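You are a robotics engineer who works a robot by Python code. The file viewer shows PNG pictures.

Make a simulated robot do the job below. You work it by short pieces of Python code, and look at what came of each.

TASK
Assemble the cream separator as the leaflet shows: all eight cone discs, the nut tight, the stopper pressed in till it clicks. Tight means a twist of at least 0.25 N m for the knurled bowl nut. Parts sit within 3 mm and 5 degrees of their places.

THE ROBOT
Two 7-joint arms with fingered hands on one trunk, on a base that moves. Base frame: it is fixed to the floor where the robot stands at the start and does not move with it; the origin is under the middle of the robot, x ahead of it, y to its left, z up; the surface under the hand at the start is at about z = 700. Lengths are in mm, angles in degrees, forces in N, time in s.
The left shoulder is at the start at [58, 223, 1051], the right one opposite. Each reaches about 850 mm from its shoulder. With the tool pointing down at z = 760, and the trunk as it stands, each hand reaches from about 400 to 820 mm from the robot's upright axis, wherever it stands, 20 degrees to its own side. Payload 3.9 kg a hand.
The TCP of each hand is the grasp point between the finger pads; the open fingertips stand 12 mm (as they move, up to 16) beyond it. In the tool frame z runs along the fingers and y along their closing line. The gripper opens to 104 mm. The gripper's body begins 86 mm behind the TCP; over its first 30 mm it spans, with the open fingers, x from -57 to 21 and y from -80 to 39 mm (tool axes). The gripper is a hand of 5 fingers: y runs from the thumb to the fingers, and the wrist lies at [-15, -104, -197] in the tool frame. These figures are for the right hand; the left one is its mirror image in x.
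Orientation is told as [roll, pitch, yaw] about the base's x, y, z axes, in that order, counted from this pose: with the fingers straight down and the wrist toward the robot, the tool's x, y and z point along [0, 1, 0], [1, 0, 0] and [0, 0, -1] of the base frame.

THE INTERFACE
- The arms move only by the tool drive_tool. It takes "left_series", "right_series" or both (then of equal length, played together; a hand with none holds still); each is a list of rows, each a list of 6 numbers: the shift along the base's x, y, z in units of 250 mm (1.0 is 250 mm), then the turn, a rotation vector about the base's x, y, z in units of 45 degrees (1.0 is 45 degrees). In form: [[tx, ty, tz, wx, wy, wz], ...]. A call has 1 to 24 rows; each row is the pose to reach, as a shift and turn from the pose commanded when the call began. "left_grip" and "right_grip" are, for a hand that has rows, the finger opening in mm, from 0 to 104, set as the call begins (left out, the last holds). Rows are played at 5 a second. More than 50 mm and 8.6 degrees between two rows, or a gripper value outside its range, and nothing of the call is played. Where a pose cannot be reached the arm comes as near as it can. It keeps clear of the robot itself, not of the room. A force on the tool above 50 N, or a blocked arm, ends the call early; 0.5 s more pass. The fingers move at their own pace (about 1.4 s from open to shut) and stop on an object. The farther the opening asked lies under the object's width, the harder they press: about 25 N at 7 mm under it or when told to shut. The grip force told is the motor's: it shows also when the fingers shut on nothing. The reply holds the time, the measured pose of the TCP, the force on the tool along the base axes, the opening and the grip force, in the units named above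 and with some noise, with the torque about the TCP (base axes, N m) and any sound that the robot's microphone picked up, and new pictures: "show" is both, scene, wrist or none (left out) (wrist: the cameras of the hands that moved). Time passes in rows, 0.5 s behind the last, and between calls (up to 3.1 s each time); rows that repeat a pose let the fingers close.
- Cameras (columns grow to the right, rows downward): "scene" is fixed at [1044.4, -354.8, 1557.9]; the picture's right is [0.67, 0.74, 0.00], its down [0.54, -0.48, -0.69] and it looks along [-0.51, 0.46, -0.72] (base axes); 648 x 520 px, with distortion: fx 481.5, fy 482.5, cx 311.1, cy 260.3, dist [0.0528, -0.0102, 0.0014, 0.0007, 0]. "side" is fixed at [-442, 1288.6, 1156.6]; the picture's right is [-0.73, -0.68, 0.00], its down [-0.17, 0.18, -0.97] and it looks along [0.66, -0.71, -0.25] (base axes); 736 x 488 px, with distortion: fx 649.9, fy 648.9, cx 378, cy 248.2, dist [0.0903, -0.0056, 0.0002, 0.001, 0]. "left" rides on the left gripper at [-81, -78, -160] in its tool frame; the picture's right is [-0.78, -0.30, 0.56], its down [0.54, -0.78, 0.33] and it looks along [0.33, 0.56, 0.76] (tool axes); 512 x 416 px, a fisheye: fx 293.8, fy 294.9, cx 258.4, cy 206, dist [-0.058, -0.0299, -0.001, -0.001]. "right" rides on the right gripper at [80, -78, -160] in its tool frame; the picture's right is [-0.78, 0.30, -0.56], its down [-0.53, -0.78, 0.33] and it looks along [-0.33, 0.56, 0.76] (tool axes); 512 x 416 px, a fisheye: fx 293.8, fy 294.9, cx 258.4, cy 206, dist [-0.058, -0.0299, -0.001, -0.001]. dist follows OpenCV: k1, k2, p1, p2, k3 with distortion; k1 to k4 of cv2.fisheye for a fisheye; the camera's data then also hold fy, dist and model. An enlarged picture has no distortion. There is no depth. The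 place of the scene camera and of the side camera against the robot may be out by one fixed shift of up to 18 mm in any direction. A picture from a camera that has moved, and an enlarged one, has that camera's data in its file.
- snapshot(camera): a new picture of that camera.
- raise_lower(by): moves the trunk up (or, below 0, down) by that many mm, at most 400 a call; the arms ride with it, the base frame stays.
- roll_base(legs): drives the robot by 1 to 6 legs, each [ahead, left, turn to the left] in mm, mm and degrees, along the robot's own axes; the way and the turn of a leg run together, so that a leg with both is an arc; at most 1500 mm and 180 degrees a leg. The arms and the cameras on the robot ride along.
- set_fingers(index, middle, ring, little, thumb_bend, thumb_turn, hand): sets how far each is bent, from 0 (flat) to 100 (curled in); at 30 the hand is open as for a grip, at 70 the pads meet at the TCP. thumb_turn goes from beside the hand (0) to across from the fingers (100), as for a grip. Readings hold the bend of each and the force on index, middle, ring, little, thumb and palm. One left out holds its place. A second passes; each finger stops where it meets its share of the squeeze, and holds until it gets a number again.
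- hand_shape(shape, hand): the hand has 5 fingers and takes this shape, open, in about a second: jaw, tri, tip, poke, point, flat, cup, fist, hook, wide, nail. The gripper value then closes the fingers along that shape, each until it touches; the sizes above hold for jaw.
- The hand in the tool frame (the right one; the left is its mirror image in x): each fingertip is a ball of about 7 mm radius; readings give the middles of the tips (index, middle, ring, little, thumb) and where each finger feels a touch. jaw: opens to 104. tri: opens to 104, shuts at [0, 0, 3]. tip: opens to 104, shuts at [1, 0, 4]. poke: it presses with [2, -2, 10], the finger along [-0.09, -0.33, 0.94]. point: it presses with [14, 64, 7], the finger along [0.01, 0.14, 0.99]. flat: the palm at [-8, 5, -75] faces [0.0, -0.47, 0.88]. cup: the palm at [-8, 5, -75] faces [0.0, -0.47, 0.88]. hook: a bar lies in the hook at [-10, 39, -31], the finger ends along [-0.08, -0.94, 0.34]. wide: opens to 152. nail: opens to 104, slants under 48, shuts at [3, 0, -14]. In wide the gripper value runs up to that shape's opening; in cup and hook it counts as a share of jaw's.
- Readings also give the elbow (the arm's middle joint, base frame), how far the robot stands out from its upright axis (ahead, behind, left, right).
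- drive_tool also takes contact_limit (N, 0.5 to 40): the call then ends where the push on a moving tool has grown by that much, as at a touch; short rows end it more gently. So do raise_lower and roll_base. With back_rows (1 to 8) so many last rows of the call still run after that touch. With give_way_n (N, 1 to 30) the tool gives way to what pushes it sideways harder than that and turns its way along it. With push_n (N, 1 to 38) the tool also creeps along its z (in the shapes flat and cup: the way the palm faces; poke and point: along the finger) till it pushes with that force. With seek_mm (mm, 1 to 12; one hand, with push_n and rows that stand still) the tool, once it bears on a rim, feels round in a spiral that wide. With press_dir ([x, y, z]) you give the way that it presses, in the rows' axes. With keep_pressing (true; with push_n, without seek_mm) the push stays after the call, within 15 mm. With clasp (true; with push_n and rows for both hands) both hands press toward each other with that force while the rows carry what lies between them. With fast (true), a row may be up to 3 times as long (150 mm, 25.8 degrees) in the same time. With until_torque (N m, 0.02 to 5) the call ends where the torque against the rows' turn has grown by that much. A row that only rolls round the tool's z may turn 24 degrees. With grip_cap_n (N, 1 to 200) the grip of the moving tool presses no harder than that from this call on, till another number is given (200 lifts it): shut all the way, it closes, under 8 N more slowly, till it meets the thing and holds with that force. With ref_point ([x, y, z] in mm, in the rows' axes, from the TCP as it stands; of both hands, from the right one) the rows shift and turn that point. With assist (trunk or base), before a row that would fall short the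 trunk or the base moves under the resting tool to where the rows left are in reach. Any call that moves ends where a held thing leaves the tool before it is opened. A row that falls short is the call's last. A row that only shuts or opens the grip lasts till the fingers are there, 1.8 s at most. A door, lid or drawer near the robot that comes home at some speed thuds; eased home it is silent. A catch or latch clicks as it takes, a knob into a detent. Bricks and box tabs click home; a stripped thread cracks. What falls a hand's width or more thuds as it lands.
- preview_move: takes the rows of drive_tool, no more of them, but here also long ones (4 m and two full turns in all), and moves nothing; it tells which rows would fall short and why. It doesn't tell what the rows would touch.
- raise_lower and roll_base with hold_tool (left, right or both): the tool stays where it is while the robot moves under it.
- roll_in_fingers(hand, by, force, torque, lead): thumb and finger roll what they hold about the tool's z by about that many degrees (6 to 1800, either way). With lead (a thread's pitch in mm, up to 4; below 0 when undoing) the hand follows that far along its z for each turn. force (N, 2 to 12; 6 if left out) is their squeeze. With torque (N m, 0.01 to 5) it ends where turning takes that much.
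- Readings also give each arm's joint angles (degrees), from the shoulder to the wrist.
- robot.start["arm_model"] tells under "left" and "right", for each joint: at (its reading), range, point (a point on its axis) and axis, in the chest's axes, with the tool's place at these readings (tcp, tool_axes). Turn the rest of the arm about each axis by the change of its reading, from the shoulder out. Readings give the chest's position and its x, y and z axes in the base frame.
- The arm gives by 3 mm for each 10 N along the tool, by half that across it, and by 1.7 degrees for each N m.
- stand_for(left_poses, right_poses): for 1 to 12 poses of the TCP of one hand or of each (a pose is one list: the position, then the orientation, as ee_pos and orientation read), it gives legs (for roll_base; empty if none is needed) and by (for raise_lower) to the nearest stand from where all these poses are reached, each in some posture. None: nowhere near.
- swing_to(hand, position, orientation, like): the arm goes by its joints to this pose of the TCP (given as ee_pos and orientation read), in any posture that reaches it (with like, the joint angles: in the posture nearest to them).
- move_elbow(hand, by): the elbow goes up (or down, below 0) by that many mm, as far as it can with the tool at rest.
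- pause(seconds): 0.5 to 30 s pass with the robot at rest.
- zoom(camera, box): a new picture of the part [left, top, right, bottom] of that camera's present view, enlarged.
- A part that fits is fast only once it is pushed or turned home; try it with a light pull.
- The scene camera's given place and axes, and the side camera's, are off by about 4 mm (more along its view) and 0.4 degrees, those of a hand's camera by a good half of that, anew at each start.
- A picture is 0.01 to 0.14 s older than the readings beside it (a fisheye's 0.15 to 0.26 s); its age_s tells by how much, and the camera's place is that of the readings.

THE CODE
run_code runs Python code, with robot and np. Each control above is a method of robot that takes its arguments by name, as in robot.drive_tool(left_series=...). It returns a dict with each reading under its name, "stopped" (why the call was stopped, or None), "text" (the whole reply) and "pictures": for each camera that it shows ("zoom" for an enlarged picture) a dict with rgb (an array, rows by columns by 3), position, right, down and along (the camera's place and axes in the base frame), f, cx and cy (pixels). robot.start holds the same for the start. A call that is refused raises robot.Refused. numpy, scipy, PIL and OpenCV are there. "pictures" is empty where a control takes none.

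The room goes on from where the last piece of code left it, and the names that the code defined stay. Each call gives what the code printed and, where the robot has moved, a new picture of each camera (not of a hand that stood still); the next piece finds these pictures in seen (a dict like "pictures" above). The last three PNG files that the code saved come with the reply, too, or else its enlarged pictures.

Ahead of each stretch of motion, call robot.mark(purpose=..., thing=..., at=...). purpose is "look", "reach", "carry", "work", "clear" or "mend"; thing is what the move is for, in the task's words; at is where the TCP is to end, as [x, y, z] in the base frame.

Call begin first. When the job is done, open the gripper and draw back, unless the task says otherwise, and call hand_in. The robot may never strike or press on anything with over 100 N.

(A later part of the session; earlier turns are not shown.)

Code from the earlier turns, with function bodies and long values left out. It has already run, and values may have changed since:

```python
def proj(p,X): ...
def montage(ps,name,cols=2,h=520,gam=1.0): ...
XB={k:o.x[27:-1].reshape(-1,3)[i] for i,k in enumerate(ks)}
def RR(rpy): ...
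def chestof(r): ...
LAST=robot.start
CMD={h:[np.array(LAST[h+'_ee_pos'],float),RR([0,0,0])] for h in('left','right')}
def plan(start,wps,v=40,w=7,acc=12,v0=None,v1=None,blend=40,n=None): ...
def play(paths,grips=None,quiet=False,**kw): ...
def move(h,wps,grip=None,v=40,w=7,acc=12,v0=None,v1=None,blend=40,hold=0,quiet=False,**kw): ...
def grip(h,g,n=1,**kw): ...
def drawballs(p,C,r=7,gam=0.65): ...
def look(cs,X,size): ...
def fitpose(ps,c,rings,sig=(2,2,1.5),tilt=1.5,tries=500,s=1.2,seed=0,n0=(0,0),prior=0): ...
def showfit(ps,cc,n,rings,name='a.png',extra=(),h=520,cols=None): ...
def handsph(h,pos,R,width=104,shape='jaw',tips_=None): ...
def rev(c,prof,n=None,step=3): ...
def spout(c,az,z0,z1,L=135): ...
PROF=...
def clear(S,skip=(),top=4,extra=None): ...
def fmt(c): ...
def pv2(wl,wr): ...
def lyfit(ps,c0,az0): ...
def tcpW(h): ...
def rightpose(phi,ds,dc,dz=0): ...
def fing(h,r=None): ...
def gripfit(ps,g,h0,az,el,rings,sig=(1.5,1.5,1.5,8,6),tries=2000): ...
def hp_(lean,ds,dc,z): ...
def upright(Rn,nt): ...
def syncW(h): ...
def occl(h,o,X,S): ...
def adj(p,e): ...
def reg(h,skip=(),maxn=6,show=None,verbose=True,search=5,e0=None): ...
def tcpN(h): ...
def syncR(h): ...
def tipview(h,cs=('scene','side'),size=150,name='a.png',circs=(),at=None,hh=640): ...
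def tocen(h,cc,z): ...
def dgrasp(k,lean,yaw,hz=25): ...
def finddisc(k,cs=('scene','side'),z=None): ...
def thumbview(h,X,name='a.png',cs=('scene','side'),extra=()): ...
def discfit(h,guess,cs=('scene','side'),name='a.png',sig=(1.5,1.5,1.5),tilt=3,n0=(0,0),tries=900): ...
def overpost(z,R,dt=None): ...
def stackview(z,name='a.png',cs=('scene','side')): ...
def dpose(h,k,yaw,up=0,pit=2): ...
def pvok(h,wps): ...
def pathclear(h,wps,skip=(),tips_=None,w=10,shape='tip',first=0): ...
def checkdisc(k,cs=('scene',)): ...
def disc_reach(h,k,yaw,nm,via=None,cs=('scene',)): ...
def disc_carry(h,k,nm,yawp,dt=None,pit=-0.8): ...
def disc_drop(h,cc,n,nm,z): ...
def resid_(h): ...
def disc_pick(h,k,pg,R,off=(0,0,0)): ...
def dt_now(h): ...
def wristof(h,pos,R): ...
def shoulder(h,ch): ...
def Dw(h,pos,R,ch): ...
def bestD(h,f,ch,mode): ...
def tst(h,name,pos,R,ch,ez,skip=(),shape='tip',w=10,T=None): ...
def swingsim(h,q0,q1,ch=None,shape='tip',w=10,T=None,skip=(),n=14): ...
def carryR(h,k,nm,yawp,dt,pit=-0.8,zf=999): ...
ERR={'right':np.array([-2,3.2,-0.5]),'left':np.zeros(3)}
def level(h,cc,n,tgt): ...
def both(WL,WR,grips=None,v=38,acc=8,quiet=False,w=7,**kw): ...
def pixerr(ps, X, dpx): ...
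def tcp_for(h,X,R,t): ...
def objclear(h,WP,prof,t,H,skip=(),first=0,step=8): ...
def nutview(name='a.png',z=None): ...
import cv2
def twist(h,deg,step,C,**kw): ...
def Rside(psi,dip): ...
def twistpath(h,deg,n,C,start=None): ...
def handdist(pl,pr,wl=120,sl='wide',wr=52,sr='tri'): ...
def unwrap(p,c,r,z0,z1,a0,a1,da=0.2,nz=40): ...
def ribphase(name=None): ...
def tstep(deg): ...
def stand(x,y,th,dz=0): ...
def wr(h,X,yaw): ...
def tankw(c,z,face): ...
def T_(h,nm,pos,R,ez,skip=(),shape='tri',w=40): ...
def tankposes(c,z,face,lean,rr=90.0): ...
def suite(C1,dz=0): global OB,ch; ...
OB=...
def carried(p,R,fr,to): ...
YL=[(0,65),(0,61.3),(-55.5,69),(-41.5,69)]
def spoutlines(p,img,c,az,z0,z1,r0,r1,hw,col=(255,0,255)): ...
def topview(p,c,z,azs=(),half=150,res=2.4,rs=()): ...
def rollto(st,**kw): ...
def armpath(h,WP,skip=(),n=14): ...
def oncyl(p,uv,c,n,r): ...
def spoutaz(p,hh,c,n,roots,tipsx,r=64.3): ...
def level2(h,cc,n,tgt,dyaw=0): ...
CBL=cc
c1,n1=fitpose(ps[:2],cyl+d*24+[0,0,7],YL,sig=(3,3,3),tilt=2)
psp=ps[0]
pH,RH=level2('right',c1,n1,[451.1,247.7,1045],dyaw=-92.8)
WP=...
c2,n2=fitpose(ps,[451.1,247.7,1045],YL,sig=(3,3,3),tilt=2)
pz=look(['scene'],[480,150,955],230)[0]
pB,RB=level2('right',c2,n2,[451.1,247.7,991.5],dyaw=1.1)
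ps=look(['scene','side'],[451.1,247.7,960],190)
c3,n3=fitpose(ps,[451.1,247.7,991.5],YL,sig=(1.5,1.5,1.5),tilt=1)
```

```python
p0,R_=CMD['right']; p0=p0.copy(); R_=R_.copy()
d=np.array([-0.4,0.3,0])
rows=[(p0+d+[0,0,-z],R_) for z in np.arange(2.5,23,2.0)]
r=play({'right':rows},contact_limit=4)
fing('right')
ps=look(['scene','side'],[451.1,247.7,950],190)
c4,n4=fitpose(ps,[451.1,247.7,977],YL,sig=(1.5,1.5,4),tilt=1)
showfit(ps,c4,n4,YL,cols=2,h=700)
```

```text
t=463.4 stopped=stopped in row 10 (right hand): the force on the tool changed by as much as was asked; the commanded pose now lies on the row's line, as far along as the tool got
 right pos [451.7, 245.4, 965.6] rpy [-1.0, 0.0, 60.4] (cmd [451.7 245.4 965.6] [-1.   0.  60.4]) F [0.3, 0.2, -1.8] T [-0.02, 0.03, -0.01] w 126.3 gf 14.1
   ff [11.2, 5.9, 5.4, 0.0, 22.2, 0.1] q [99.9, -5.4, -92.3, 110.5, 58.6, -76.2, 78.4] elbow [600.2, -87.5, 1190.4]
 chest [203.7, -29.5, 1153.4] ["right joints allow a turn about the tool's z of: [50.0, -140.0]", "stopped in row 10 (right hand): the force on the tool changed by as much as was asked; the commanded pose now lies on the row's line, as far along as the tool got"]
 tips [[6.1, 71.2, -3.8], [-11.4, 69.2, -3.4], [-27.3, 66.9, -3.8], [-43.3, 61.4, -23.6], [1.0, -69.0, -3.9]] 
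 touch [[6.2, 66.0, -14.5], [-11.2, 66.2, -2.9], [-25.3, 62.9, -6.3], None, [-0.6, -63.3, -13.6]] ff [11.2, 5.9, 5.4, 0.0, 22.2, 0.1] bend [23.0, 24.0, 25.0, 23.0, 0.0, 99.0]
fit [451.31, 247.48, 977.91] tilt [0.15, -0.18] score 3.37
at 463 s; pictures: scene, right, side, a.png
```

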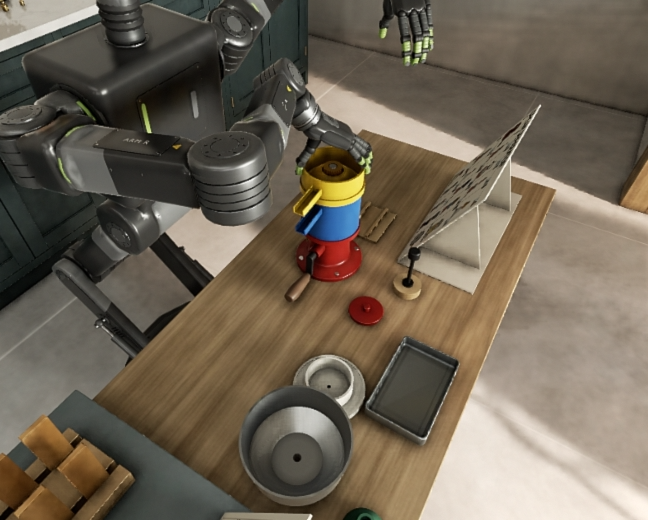

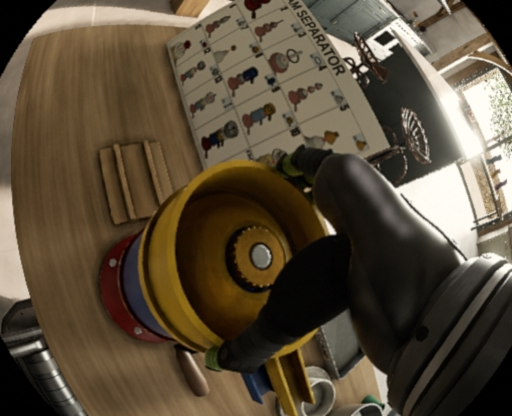

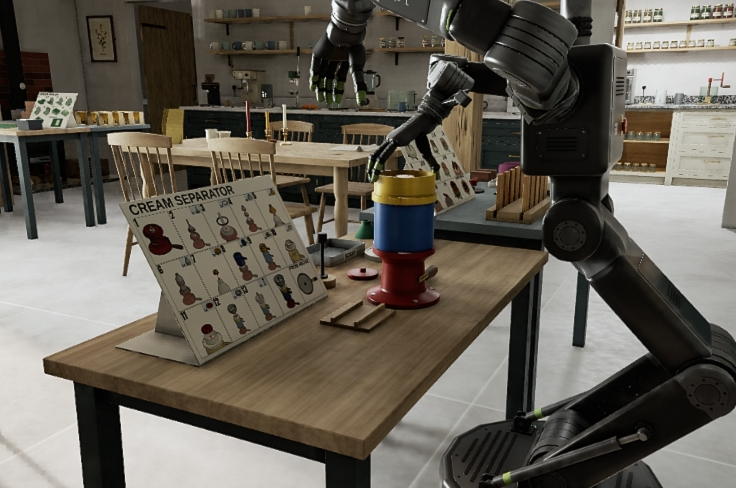

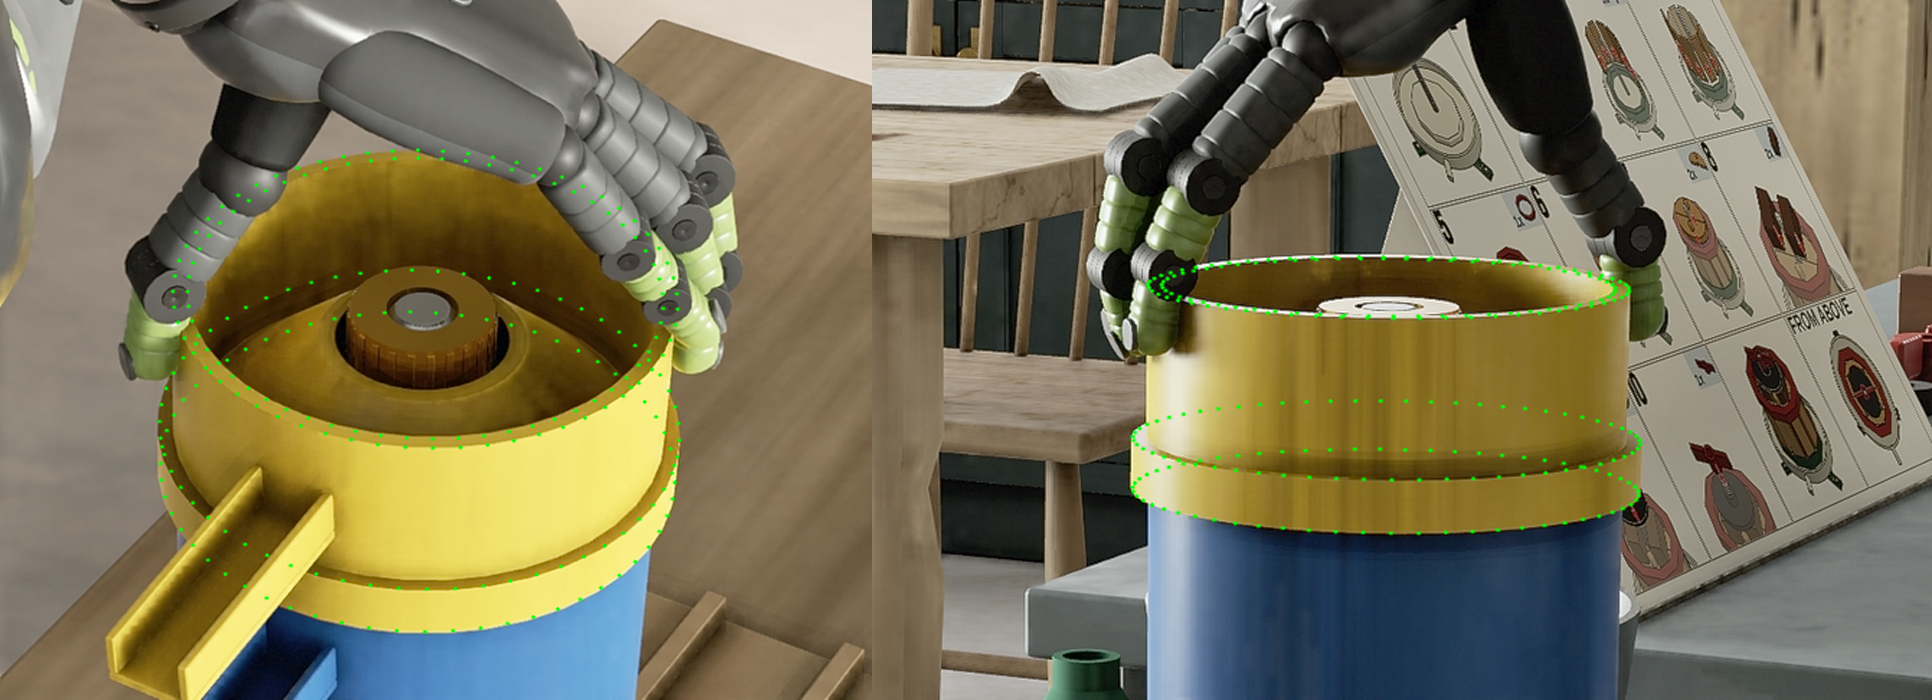

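```python
CYL=c4.copy()
ps=look(['scene','side'],XB['cham']+[0,0,-20],170)
CHR=[(0,45.7),(0,41.9),(-31,70),(-45,70)]
cc,n=fitpose(ps,XB['cham'],CHR,sig=(1.5,1.5,0),tilt=0)
showfit(ps,cc,n,CHR,cols=2,h=700)
```

```text
fit [711.29, 1.0, 745.2] tilt [0.0, 0.0] score 2.27
at 463 s; pictures: a.png
```

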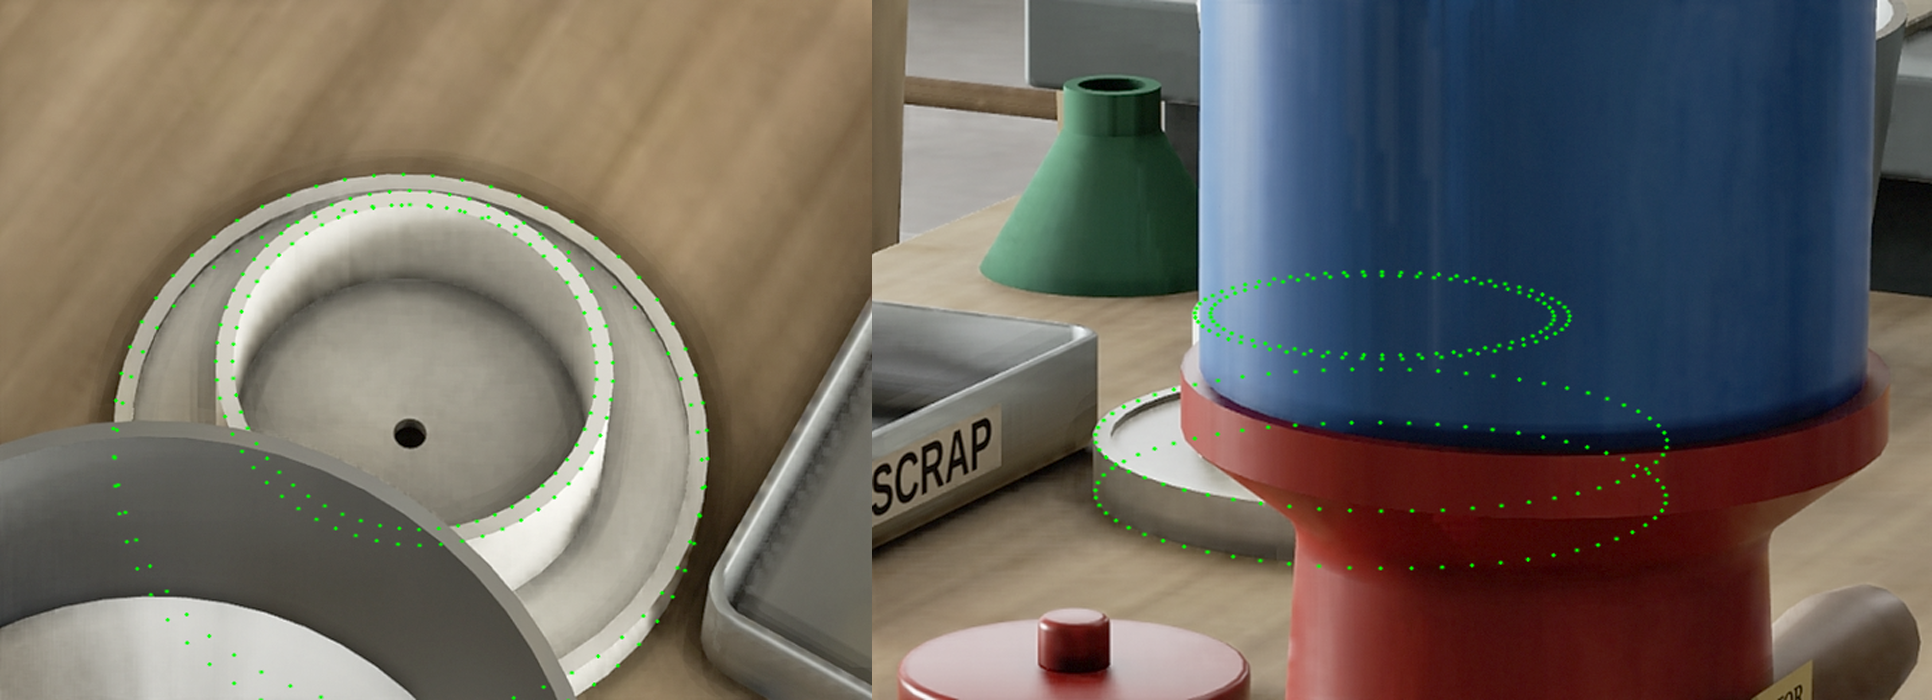

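```python
cch=np.array([711.3,1.0,745.2])
ch=chestof(LAST)
for shape,wd in (('jaw',104),('tri',104),('wide',112)):
  for yaw in (20,30,40,50,60,70):
    R_=RR([0,0,yaw]); p=cch-R_@np.array([-3,0,-11.])
    try:
        S=handsph('right',p,R_,wd,shape)
        print(shape,yaw,fmt(clear(S,('cham',),3)))
    except Exception as e: print(shape,e); break
```

```text
jaw 20 tank:7 tray:17 table:23
jaw 30 tray:14 tank:14 table:23
jaw 40 tray:13 tank:18 table:23
jaw 50 tray:14 tank:21 table:23
jaw 60 tray:17 tank:21 table:23
jaw 70 tank:16 tray:22 table:23
tri 20 tank:7 tray:17 table:23
tri 30 tank:11 tray:17 table:23
tri 40 tank:15 tray:20 table:23
tri 50 tank:16 table:23 tray:24
tri 60 tank:18 table:23 tray:29
tri 70 tank:16 table:23 tray:36
wide 20 tank:8 tray:13 table:25
wide 30 tray:11 tank:15 table:25
wide 40 tray:11 tank:18 table:25
wide 50 tray:12 tank:21 table:25
wide 60 tray:15 tank:21 table:25
wide 70 tank:16 tray:20 table:25
at 463 s; pictures: none, as the robot has not moved
```

```python
OB['stack']=np.vstack([OB['stack'],rev([451.3,247.5,977.5-55.5],PROF['yellow'])])
OB['spouts']=np.vstack([OB['spouts'],spout([451.3,247.5],-73.3,936,960)])
Rc=RR([0,0,60]); pC=tcp_for('right',cch,Rc,[-4,0,-11.5]); print(pC)
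p0,R_=CMD['right']; p0=p0.copy(); R_=R_.copy()
pU=p0+[0,0,42]
save=CMD['right']; 
WP2=[(np.array([600,110,1000.]),Rc,70),(pC+[-3,8,110],Rc,50),(pC,Rc)]
CMD['right']=[pU+[14,-10,4],R_]
print(pathclear('right',WP2,skip=('cham',),w=116,shape='wide'))
CMD['right']=save
print(pvok('right',[(pU,R_)]+WP2))
for a in armpath('right',[(pU,R_)]+WP2,n=8): print(a)
```

```text
[710.6  -0.7 734. ]
(13.5, 'tray', 34)
True
([599, -91, 1206], 'stack', 181, -77)
([625, -163, 1203], 'stack', 198, -74)
([634, -245, 1191], 'spouts', 209, -69)
([627, -311, 1165], 'rack', 187, -62)
([614, -351, 1136], 'rack', 150, -53)
([602, -374, 1110], 'rack', 123, -43)
([597, -369, 1074], 'rack', 88, -35)
([595, -363, 1058], 'rack', 73, -32)
at 463 s; pictures: scene, side
```

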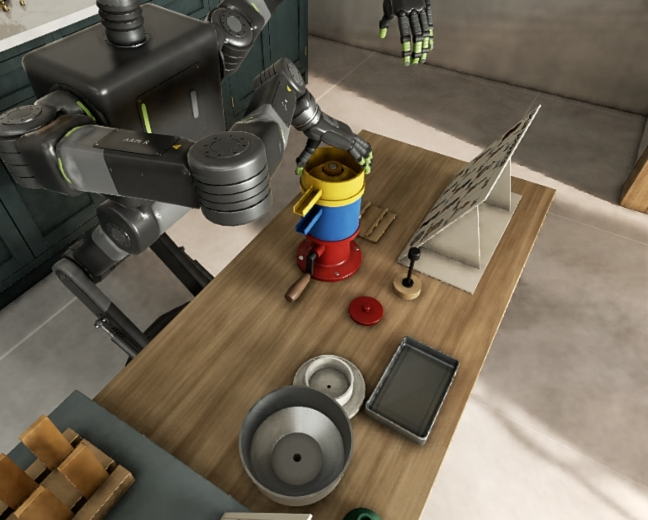

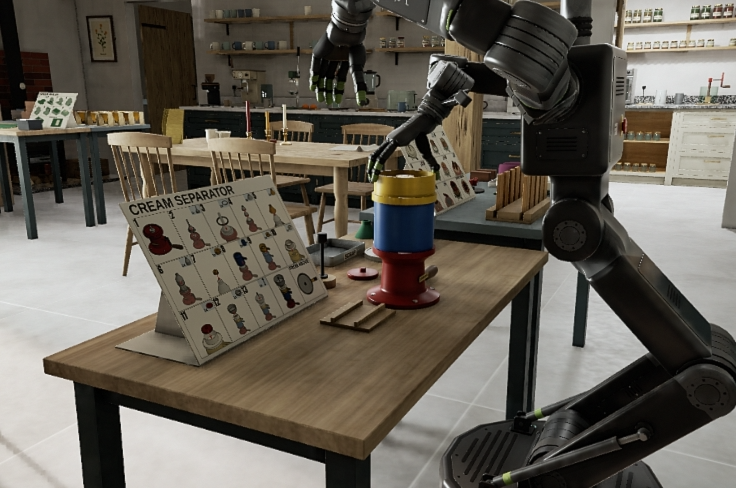

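```python
robot.mark(purpose='clear',thing='yellow cover',at=pU.tolist())
pa=[(p0,R_)]*2+plan(CMD['right'],[(pU,R_,10),(pU+[14,-10,4],R_)],v=20,acc=8,v1=18)
r=play({'right':pa},{'right':148})
robot.mark(purpose='reach',thing='float chamber',at=pC.tolist())
r=move('right',WP2,grip=116,v=36,acc=7)
fing('right')
ps=look(['scene','side'],cch+[0,0,-5],200)
T=np.array(LAST['right_fingertips'])@CMD['right'][1].T+CMD['right'][0]+ERR['right']
ph=look(['right'],cch+[0,0,-5],170)
ps2=look(['scene','side'],[451.1,247.7,950],190)
c5,n5=fitpose(ps2,[451.1,247.7,977],YL,sig=(1.5,1.5,1.5),tilt=1)
montage([drawballs(p,T) for p in ps]+[ph[0]['rgb']],'a.png',cols=3,h=520)
showfit(ps2,c5,n5,YL,'b.png',cols=2,h=600)
```

```text
t=466.1 stopped=None
 right pos [465.6, 235.4, 1011.1] rpy [-1.0, 0.0, 60.4] (cmd [ 465.7  235.4 1011.6] [-1.   0.  60.4]) F [-0.3, 0.2, -1.1] T [-0.02, 0.01, 0.05] w 149.8 gf 0.0
   ff [0.0, 0.0, 0.0, 0.1, 0.0, 0.0] q [103.2, -2.1, -86.5, 110.8, 64.7, -78.3, 73.8] elbow [607.0, -104.1, 1211.0]
 chest [203.7, -29.4, 1153.4] ["right joints allow a turn about the tool's z of: [70.0, -140.0]"]
t=470.3 stopped=None
 right pos [710.4, -1.1, 733.7] rpy [-0.2, -0.3, 59.9] (cmd [710.6  -0.7 734. ] [ 0.  0. 60.]) F [0.3, -0.3, 0.1] T [0.03, 0.0, -0.01] w 116.6 gf 0.0
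   ff [0.0, 0.0, 0.1, 0.0, 0.0, 0.0] q [71.2, 43.4, -100.9, 97.9, 49.0, -32.9, 31.2] elbow [593.4, -364.1, 1053.4]
 chest [203.5, -31.2, 1153.9] ["right joints allow a turn about the tool's z of: [160.0, -10.0]"]
 tips [[6.3, 65.1, -0.8], [-11.4, 65.0, 0.9], [-27.0, 66.0, -3.2], [-42.9, 62.8, -23.3], [0.1, -65.2, -2.0]] 
 touch None ff [0.0, 0.0, 0.1, 0.0, 0.0, 0.0] bend [27.0, 27.0, 26.0, 24.0, 12.0, 97.0]
fit [452.3, 248.36, 977.97] tilt [-0.21, -0.04] score 3.95
at 470 s; pictures: scene, right, side, a.png, b.png
```

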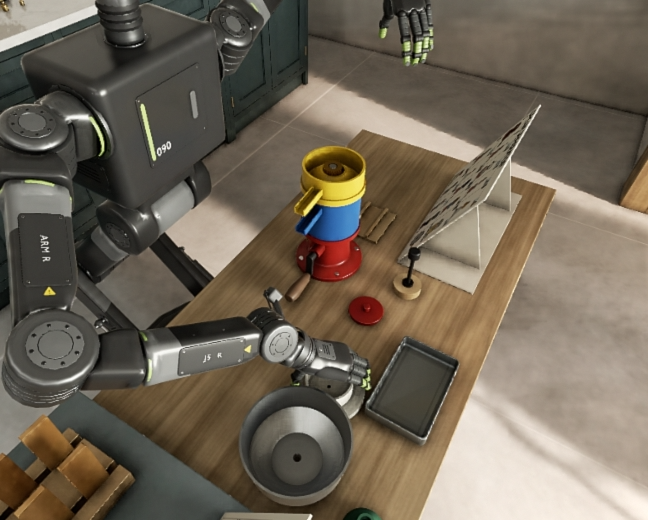

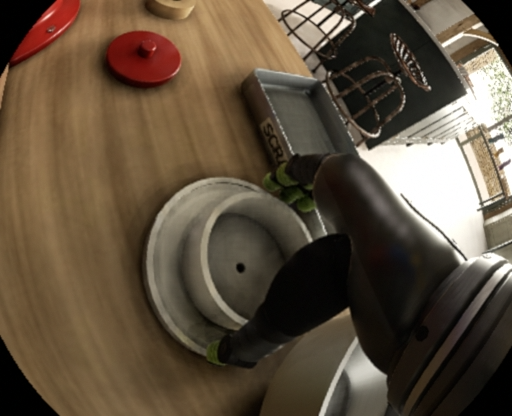

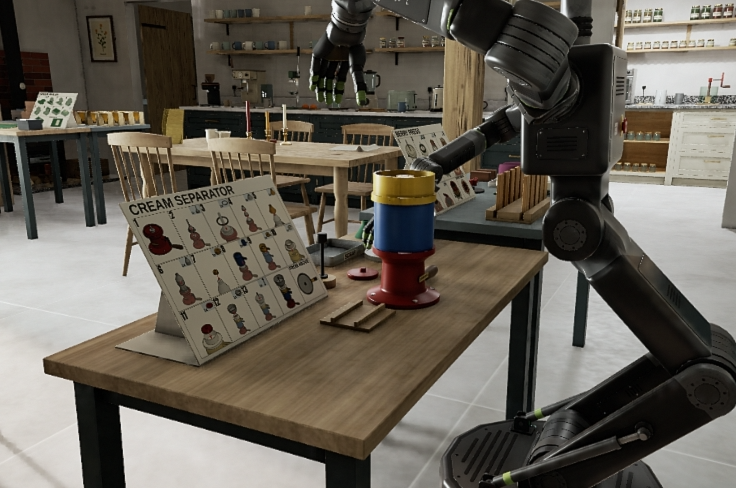

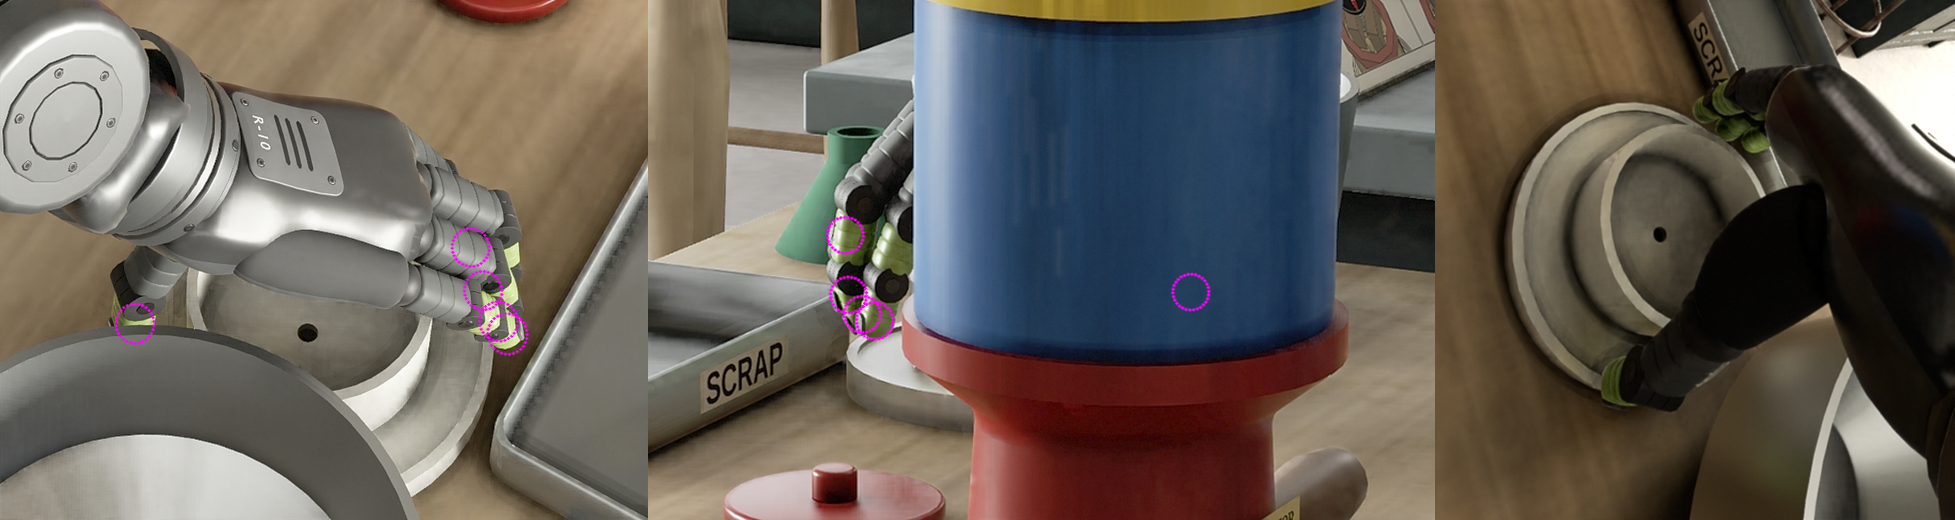

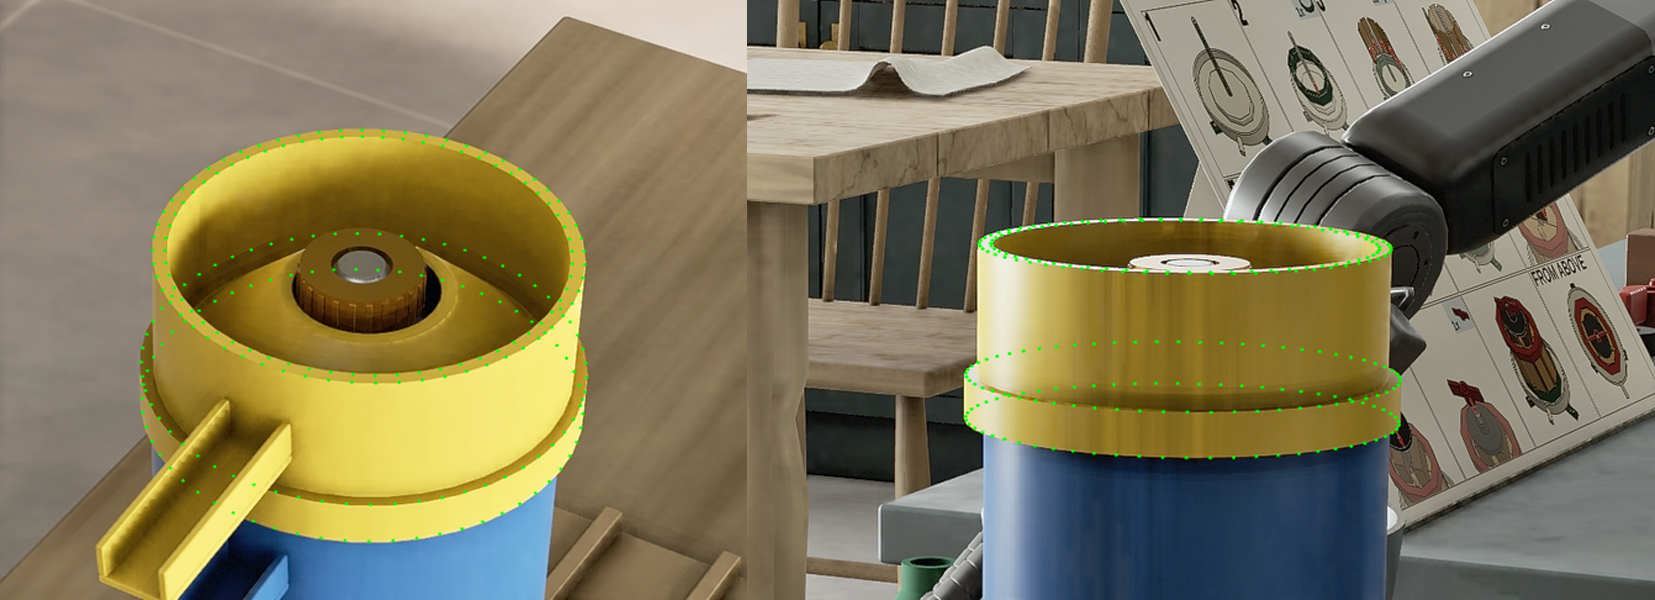

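```python
ps3=look(['scene','side'],[451.1,247.7,850],230)
chs,_=fitpose(ps3,[450.3,247.5,819.8],[(0,69),(-11.5,69)],sig=(1,1,1),tilt=0)
cbl,_=fitpose(ps3,[451.1,247.7,819.8],[(0,64.3),(0.01,64.3)],sig=(1,1,0),tilt=0)
pside=look(['side'],[451.1,247.7,895],210)[0]
def sil(p,z,r0,cx=(450.3,247.5),span=7):
    # silhouette offsets of an upright cylinder, along the picture's right
    c=np.array([cx[0],cx[1],z]); v=c-p['position']; v[2]=0; D=np.linalg.norm(v); v/=D; e=np.array([v[1],-v[0],0])
    out=[]
    for s in(-1,1):
        rr=np.arange(r0-span,r0+span,0.05); acc=0
        for dz in np.linspace(-3,3,13):
            P=c+[0,0,dz]+np.outer(rr,s*e)*np.sqrt(1-(r0/D)**2)-np.outer(rr,v)*(r0/D)
            uv=proj(p,P); im=p['rgb'].astype(np.float32)
            val=cv2.remap(im,uv[:,0].astype(np.float32)[None],uv[:,1].astype(np.float32)[None],cv2.INTER_LINEAR)[0]
            acc=acc+val
        from scipy.ndimage import gaussian_filter1d as gf
        g=np.linalg.norm(gf(acc,6,axis=0,order=1),axis=1); m=np.abs(rr-r0)<3.5
        out.append(rr[m][np.argmax(g[m])])
    return round(float((out[1]-out[0])/2),2),round(float(np.mean(out)),2),e[:2].round(2)
for nm,z,r0 in(('housing',814,69),('blue low',835,64.3),('blue mid',870,64.3),('blue hi',908,64.3),('yskirt',929,69),('yellow',960,65)):
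    print(nm,sil(pside,z,r0))
montage([pside['rgb']],'a.png',cols=1,h=800)
```

```text
fit [449.97, 247.96, 820.28] tilt [0.0, 0.0] score 2.28
fit [451.32, 247.77, 819.8] tilt [0.0, 0.0] score 2.68
housing (-1.57, 69.72, array([-0.8, -0.7]))
blue low (-1.12, 64.52, array([-0.8, -0.7]))
blue mid (-0.82, 64.77, array([-0.8, -0.7]))
blue hi (-0.87, 64.62, array([-0.8, -0.7]))
yskirt (-2.3, 69.5, array([-0.8, -0.7]))
yellow (-2.32, 65.32, array([-0.8, -0.7]))
at 470 s; pictures: a.png
```

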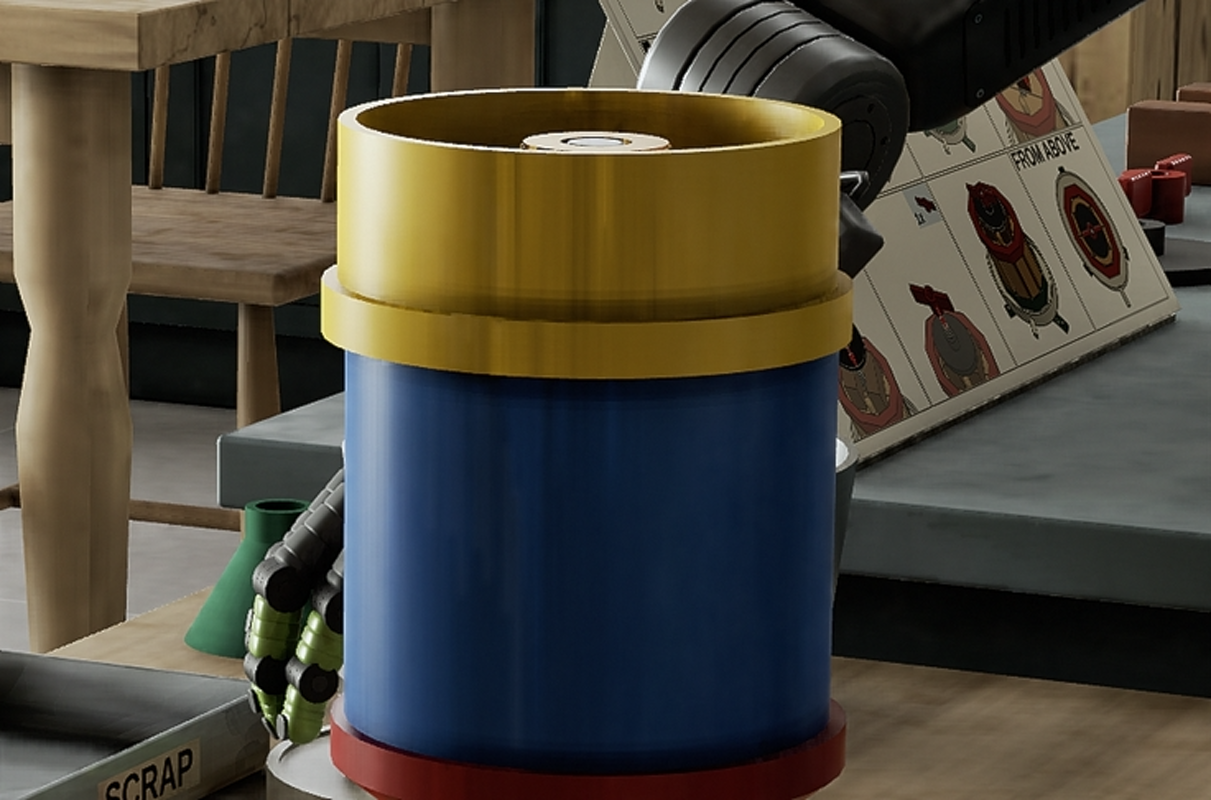

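```python
CYL=np.array([452.3,248.5,978.0])
r=grip('right',78,n=2,grip_cap_n=11)
fing('right')
p0=CMD['right'][0].copy()
tC=Rc.T@(cch-p0-ERR['right']); print(tC)
for az in (115,130,145,160):
    d=np.array([np.cos(np.radians(az)),np.sin(np.radians(az)),0])
    W=[(p0+d*4+[0,0,6],Rc,4),(p0+d*42+[0,0,16],Rc,20),(p0+d*90+[0,0,130],Rc)]
    print(az,objclear('right',W,PROF['cham'],tC,45,skip=('cham',),first=3),objclear('right',W,PROF['cham'],tC,45,skip=('cham','tray'),first=3),pathclear('right',W,skip=('cham',),w=91,shape='wide',first=1))
```

```text
t=471.7 stopped=None
 right pos [710.6, -0.9, 734.3] rpy [-0.2, -0.2, 59.8] (cmd [710.6  -0.7 734. ] [ 0.  0. 60.]) F [-0.7, 0.8, 2.2] T [-0.19, 0.06, -0.01] w 87.4 gf 10.7
   ff [6.7, 4.4, 1.3, 0.0, 12.9, 0.0] q [71.2, 43.4, -100.8, 97.9, 49.0, -33.0, 31.3] elbow [593.4, -364.1, 1053.4]
 chest [203.5, -31.1, 1154.0] ["right joints allow a turn about the tool's z of: [160.0, -10.0]"]
 tips [[6.0, 46.0, 4.1], [-11.3, 48.5, 4.5], [-26.1, 43.5, -0.4], [-42.8, 44.7, -13.0], [-0.2, -55.6, 2.5]] 
 touch [[6.4, 41.3, 3.7], [-9.8, 43.5, 3.9], [-26.0, 38.7, 0.1], None, [0.5, -47.1, -11.0]] ff [6.7, 4.4, 1.3, 0.0, 12.9, 0.0] bend [40.0, 39.0, 42.0, 43.0, 34.0, 98.0]
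[ -4.    0.  -11.5]
115 (19.6, 'tray', 3, array([698.,  32., 764.])) (30.8, 'tank', 3, array([698.,  32., 764.])) (27.1, 'tray', 1)
130 (29.0, 'tray', 3, array([690.,  27., 764.])) (29.8, 'tank', 3, array([690.,  27., 764.])) (31.9, 'tray', 1)
145 (26.7, 'tank', 3, array([683.,  19., 764.])) (26.7, 'tank', 3, array([683.,  19., 764.])) (32.9, 'table', 1)
160 (21.8, 'tank', 3, array([678.,  10., 764.])) (21.8, 'tank', 3, array([678.,  10., 764.])) (32.9, 'table', 1)
at 472 s; pictures: scene, right, side
```

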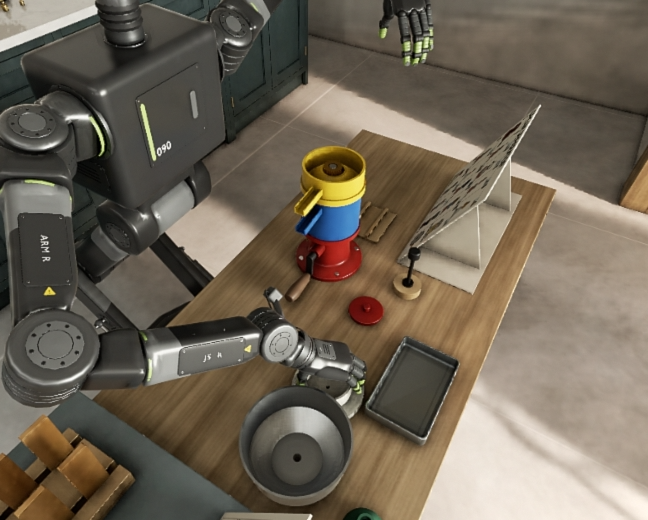

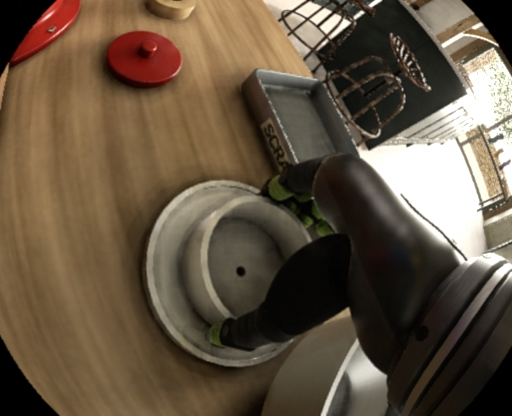

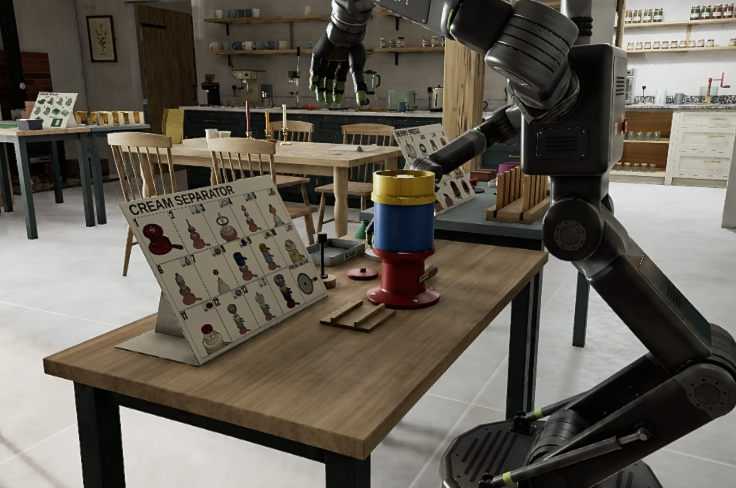

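```python
d=np.array([np.cos(np.radians(135)),np.sin(np.radians(135)),0])
W=[(p0+d*3+[0,0,6],Rc,4),(p0+d*40+[0,0,17],Rc)]
robot.mark(purpose='carry',thing='float chamber',at=[450,247,1004])
r=move('right',W,v=12,acc=4)
fing('right'); OB.pop('cham',None)
g=cch+d*40+[0,0,17]
ps=look(['scene','side'],g+[0,0,-15],190); ph=look(['right'],g+[0,0,-15],190)
c1,n1=fitpose(ps[:1],g,CHR,sig=(3,3,0),tilt=3)
showfit(ps+ph,c1,n1,CHR)
```

```text
t=473.2 stopped=None
 right pos [682.8, 26.6, 749.4] rpy [0.2, -0.1, 59.8] (cmd [682.4  27.6 751. ] [ 0.  0. 60.]) F [0.5, 0.1, -1.5] T [-0.01, -0.02, -0.03] w 87.6 gf 11.1
   ff [6.8, 5.8, 1.1, 0.0, 13.0, 0.1] q [70.4, 41.4, -98.2, 103.0, 44.5, -39.3, 37.5] elbow [595.4, -354.7, 1049.1]
 chest [203.6, -30.9, 1153.9] ["right joints allow a turn about the tool's z of: [150.0, -20.0]"]
 tips [[6.0, 46.0, 4.1], [-11.3, 48.5, 4.5], [-26.7, 45.5, 0.2], [-43.0, 40.9, -12.3], [1.2, -56.9, 1.7]] 
 touch [[5.7, 42.3, 3.8], [-9.9, 43.2, 4.1], [-25.9, 38.9, 0.2], None, [0.5, -47.8, -10.1]] ff [6.8, 5.8, 1.1, 0.0, 13.0, 0.1] bend [40.0, 38.0, 42.0, 46.0, 32.0, 98.0]
fit [683.79, 24.1, 762.2] tilt [0.24, -1.37] score 2.90
at 473 s; pictures: scene, right, side, a.png
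```

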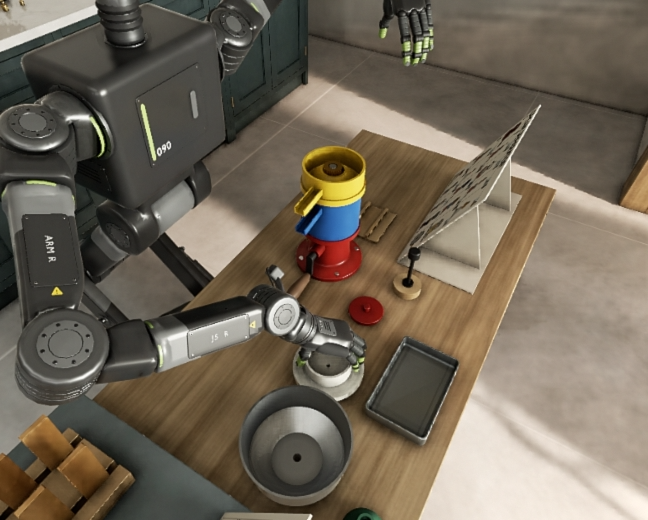

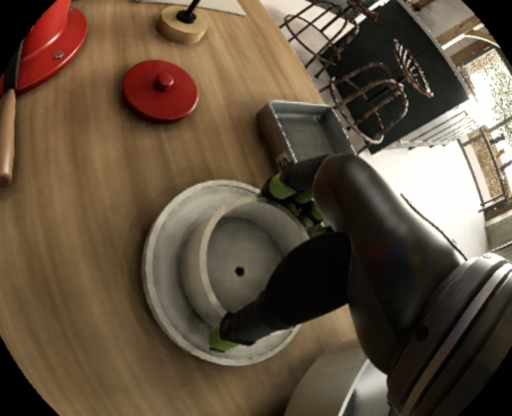

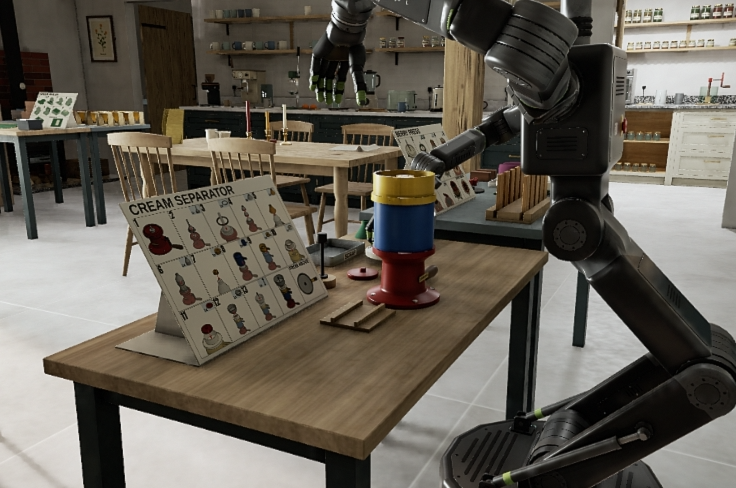

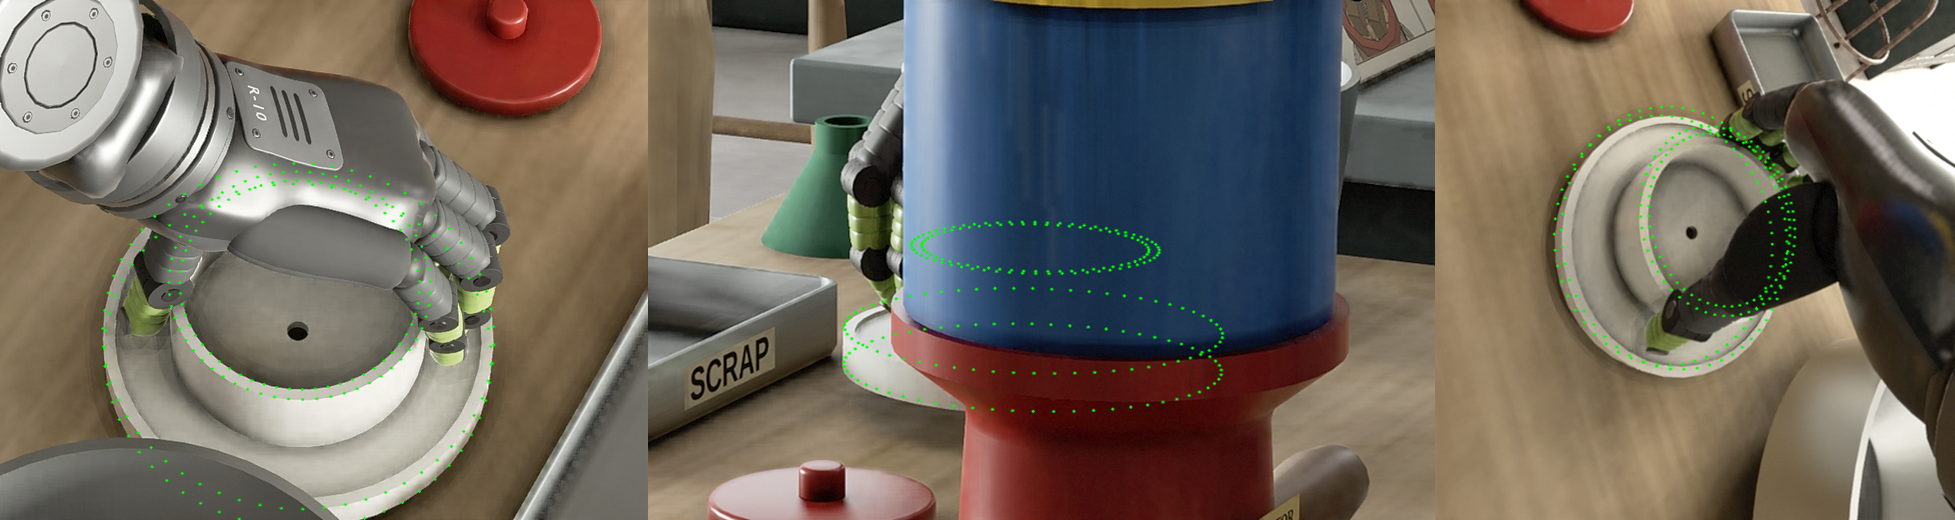

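```python
tC=Rc.T@(c1-[0,0,1]-CMD['right'][0]-ERR['right']); print(tC)
pH=tcp_for('right',[CYL[0]+2,CYL[1]+1.5,1038],Rc,tC)
p0=CMD['right'][0].copy()
WP=[(p0+[-25,25,110],Rc,60),(np.array([590,125,1030.]),Rc,70),(pH+[25,-20,6],Rc,20),(pH,Rc)]
print(pvok('right',WP),objclear('right',WP,PROF['cham'],tC,45,first=2))
oc=objclear('right',WP,PROF['cham'],tC,45,first=2)
if oc[0]>12:
    r=move('right',WP,v=28,acc=4)
    fing('right')
    ps=look(['scene','side'],[451.1,247.7,1000],210)
    c2,n2=fitpose(ps,[452,248.5,1038],CHR,sig=(3,3,3),tilt=2.5)
    showfit(ps,c2,n2,CHR,cols=2,h=700)
```

```text
[ -7.3  -4.1 -10.5]
True (15.5, 'stack', 41, array([ 457.,  246., 1038.]))
t=478.3 stopped=None
 right pos [453.2, 252.2, 1025.3] rpy [0.3, -0.1, 60.1] (cmd [ 452.9  253.5 1027.8] [ 0.  0. 60.]) F [0.6, -0.1, -0.8] T [0.0, 0.0, 0.0] w 87.3 gf 11.2
   ff [6.3, 4.7, 0.6, 0.0, 11.3, 0.1] q [106.5, -5.0, -86.3, 107.5, 67.6, -76.7, 75.3] elbow [595.0, -94.1, 1226.4]
 chest [202.5, -30.2, 1152.7] ["right joints allow a turn about the tool's z of: [50.0, -130.0]"]
 tips [[6.0, 46.0, 4.1], [-10.9, 47.4, 4.5], [-27.2, 43.9, 0.1], [-43.0, 40.9, -12.3], [0.5, -55.8, 2.9]] 
 touch [[4.8, 41.0, 4.1], [-10.7, 42.7, 4.7], [-25.0, 39.1, -0.1], None, [0.0, -48.0, -10.5]] ff [6.3, 4.7, 0.6, 0.0, 11.3, 0.1] bend [40.0, 39.0, 42.0, 46.0, 33.0, 98.0]
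fit [454.31, 249.12, 1035.83] tilt [0.64, -1.08] score 3.55
at 478 s; pictures: scene, right, side, a.png
```

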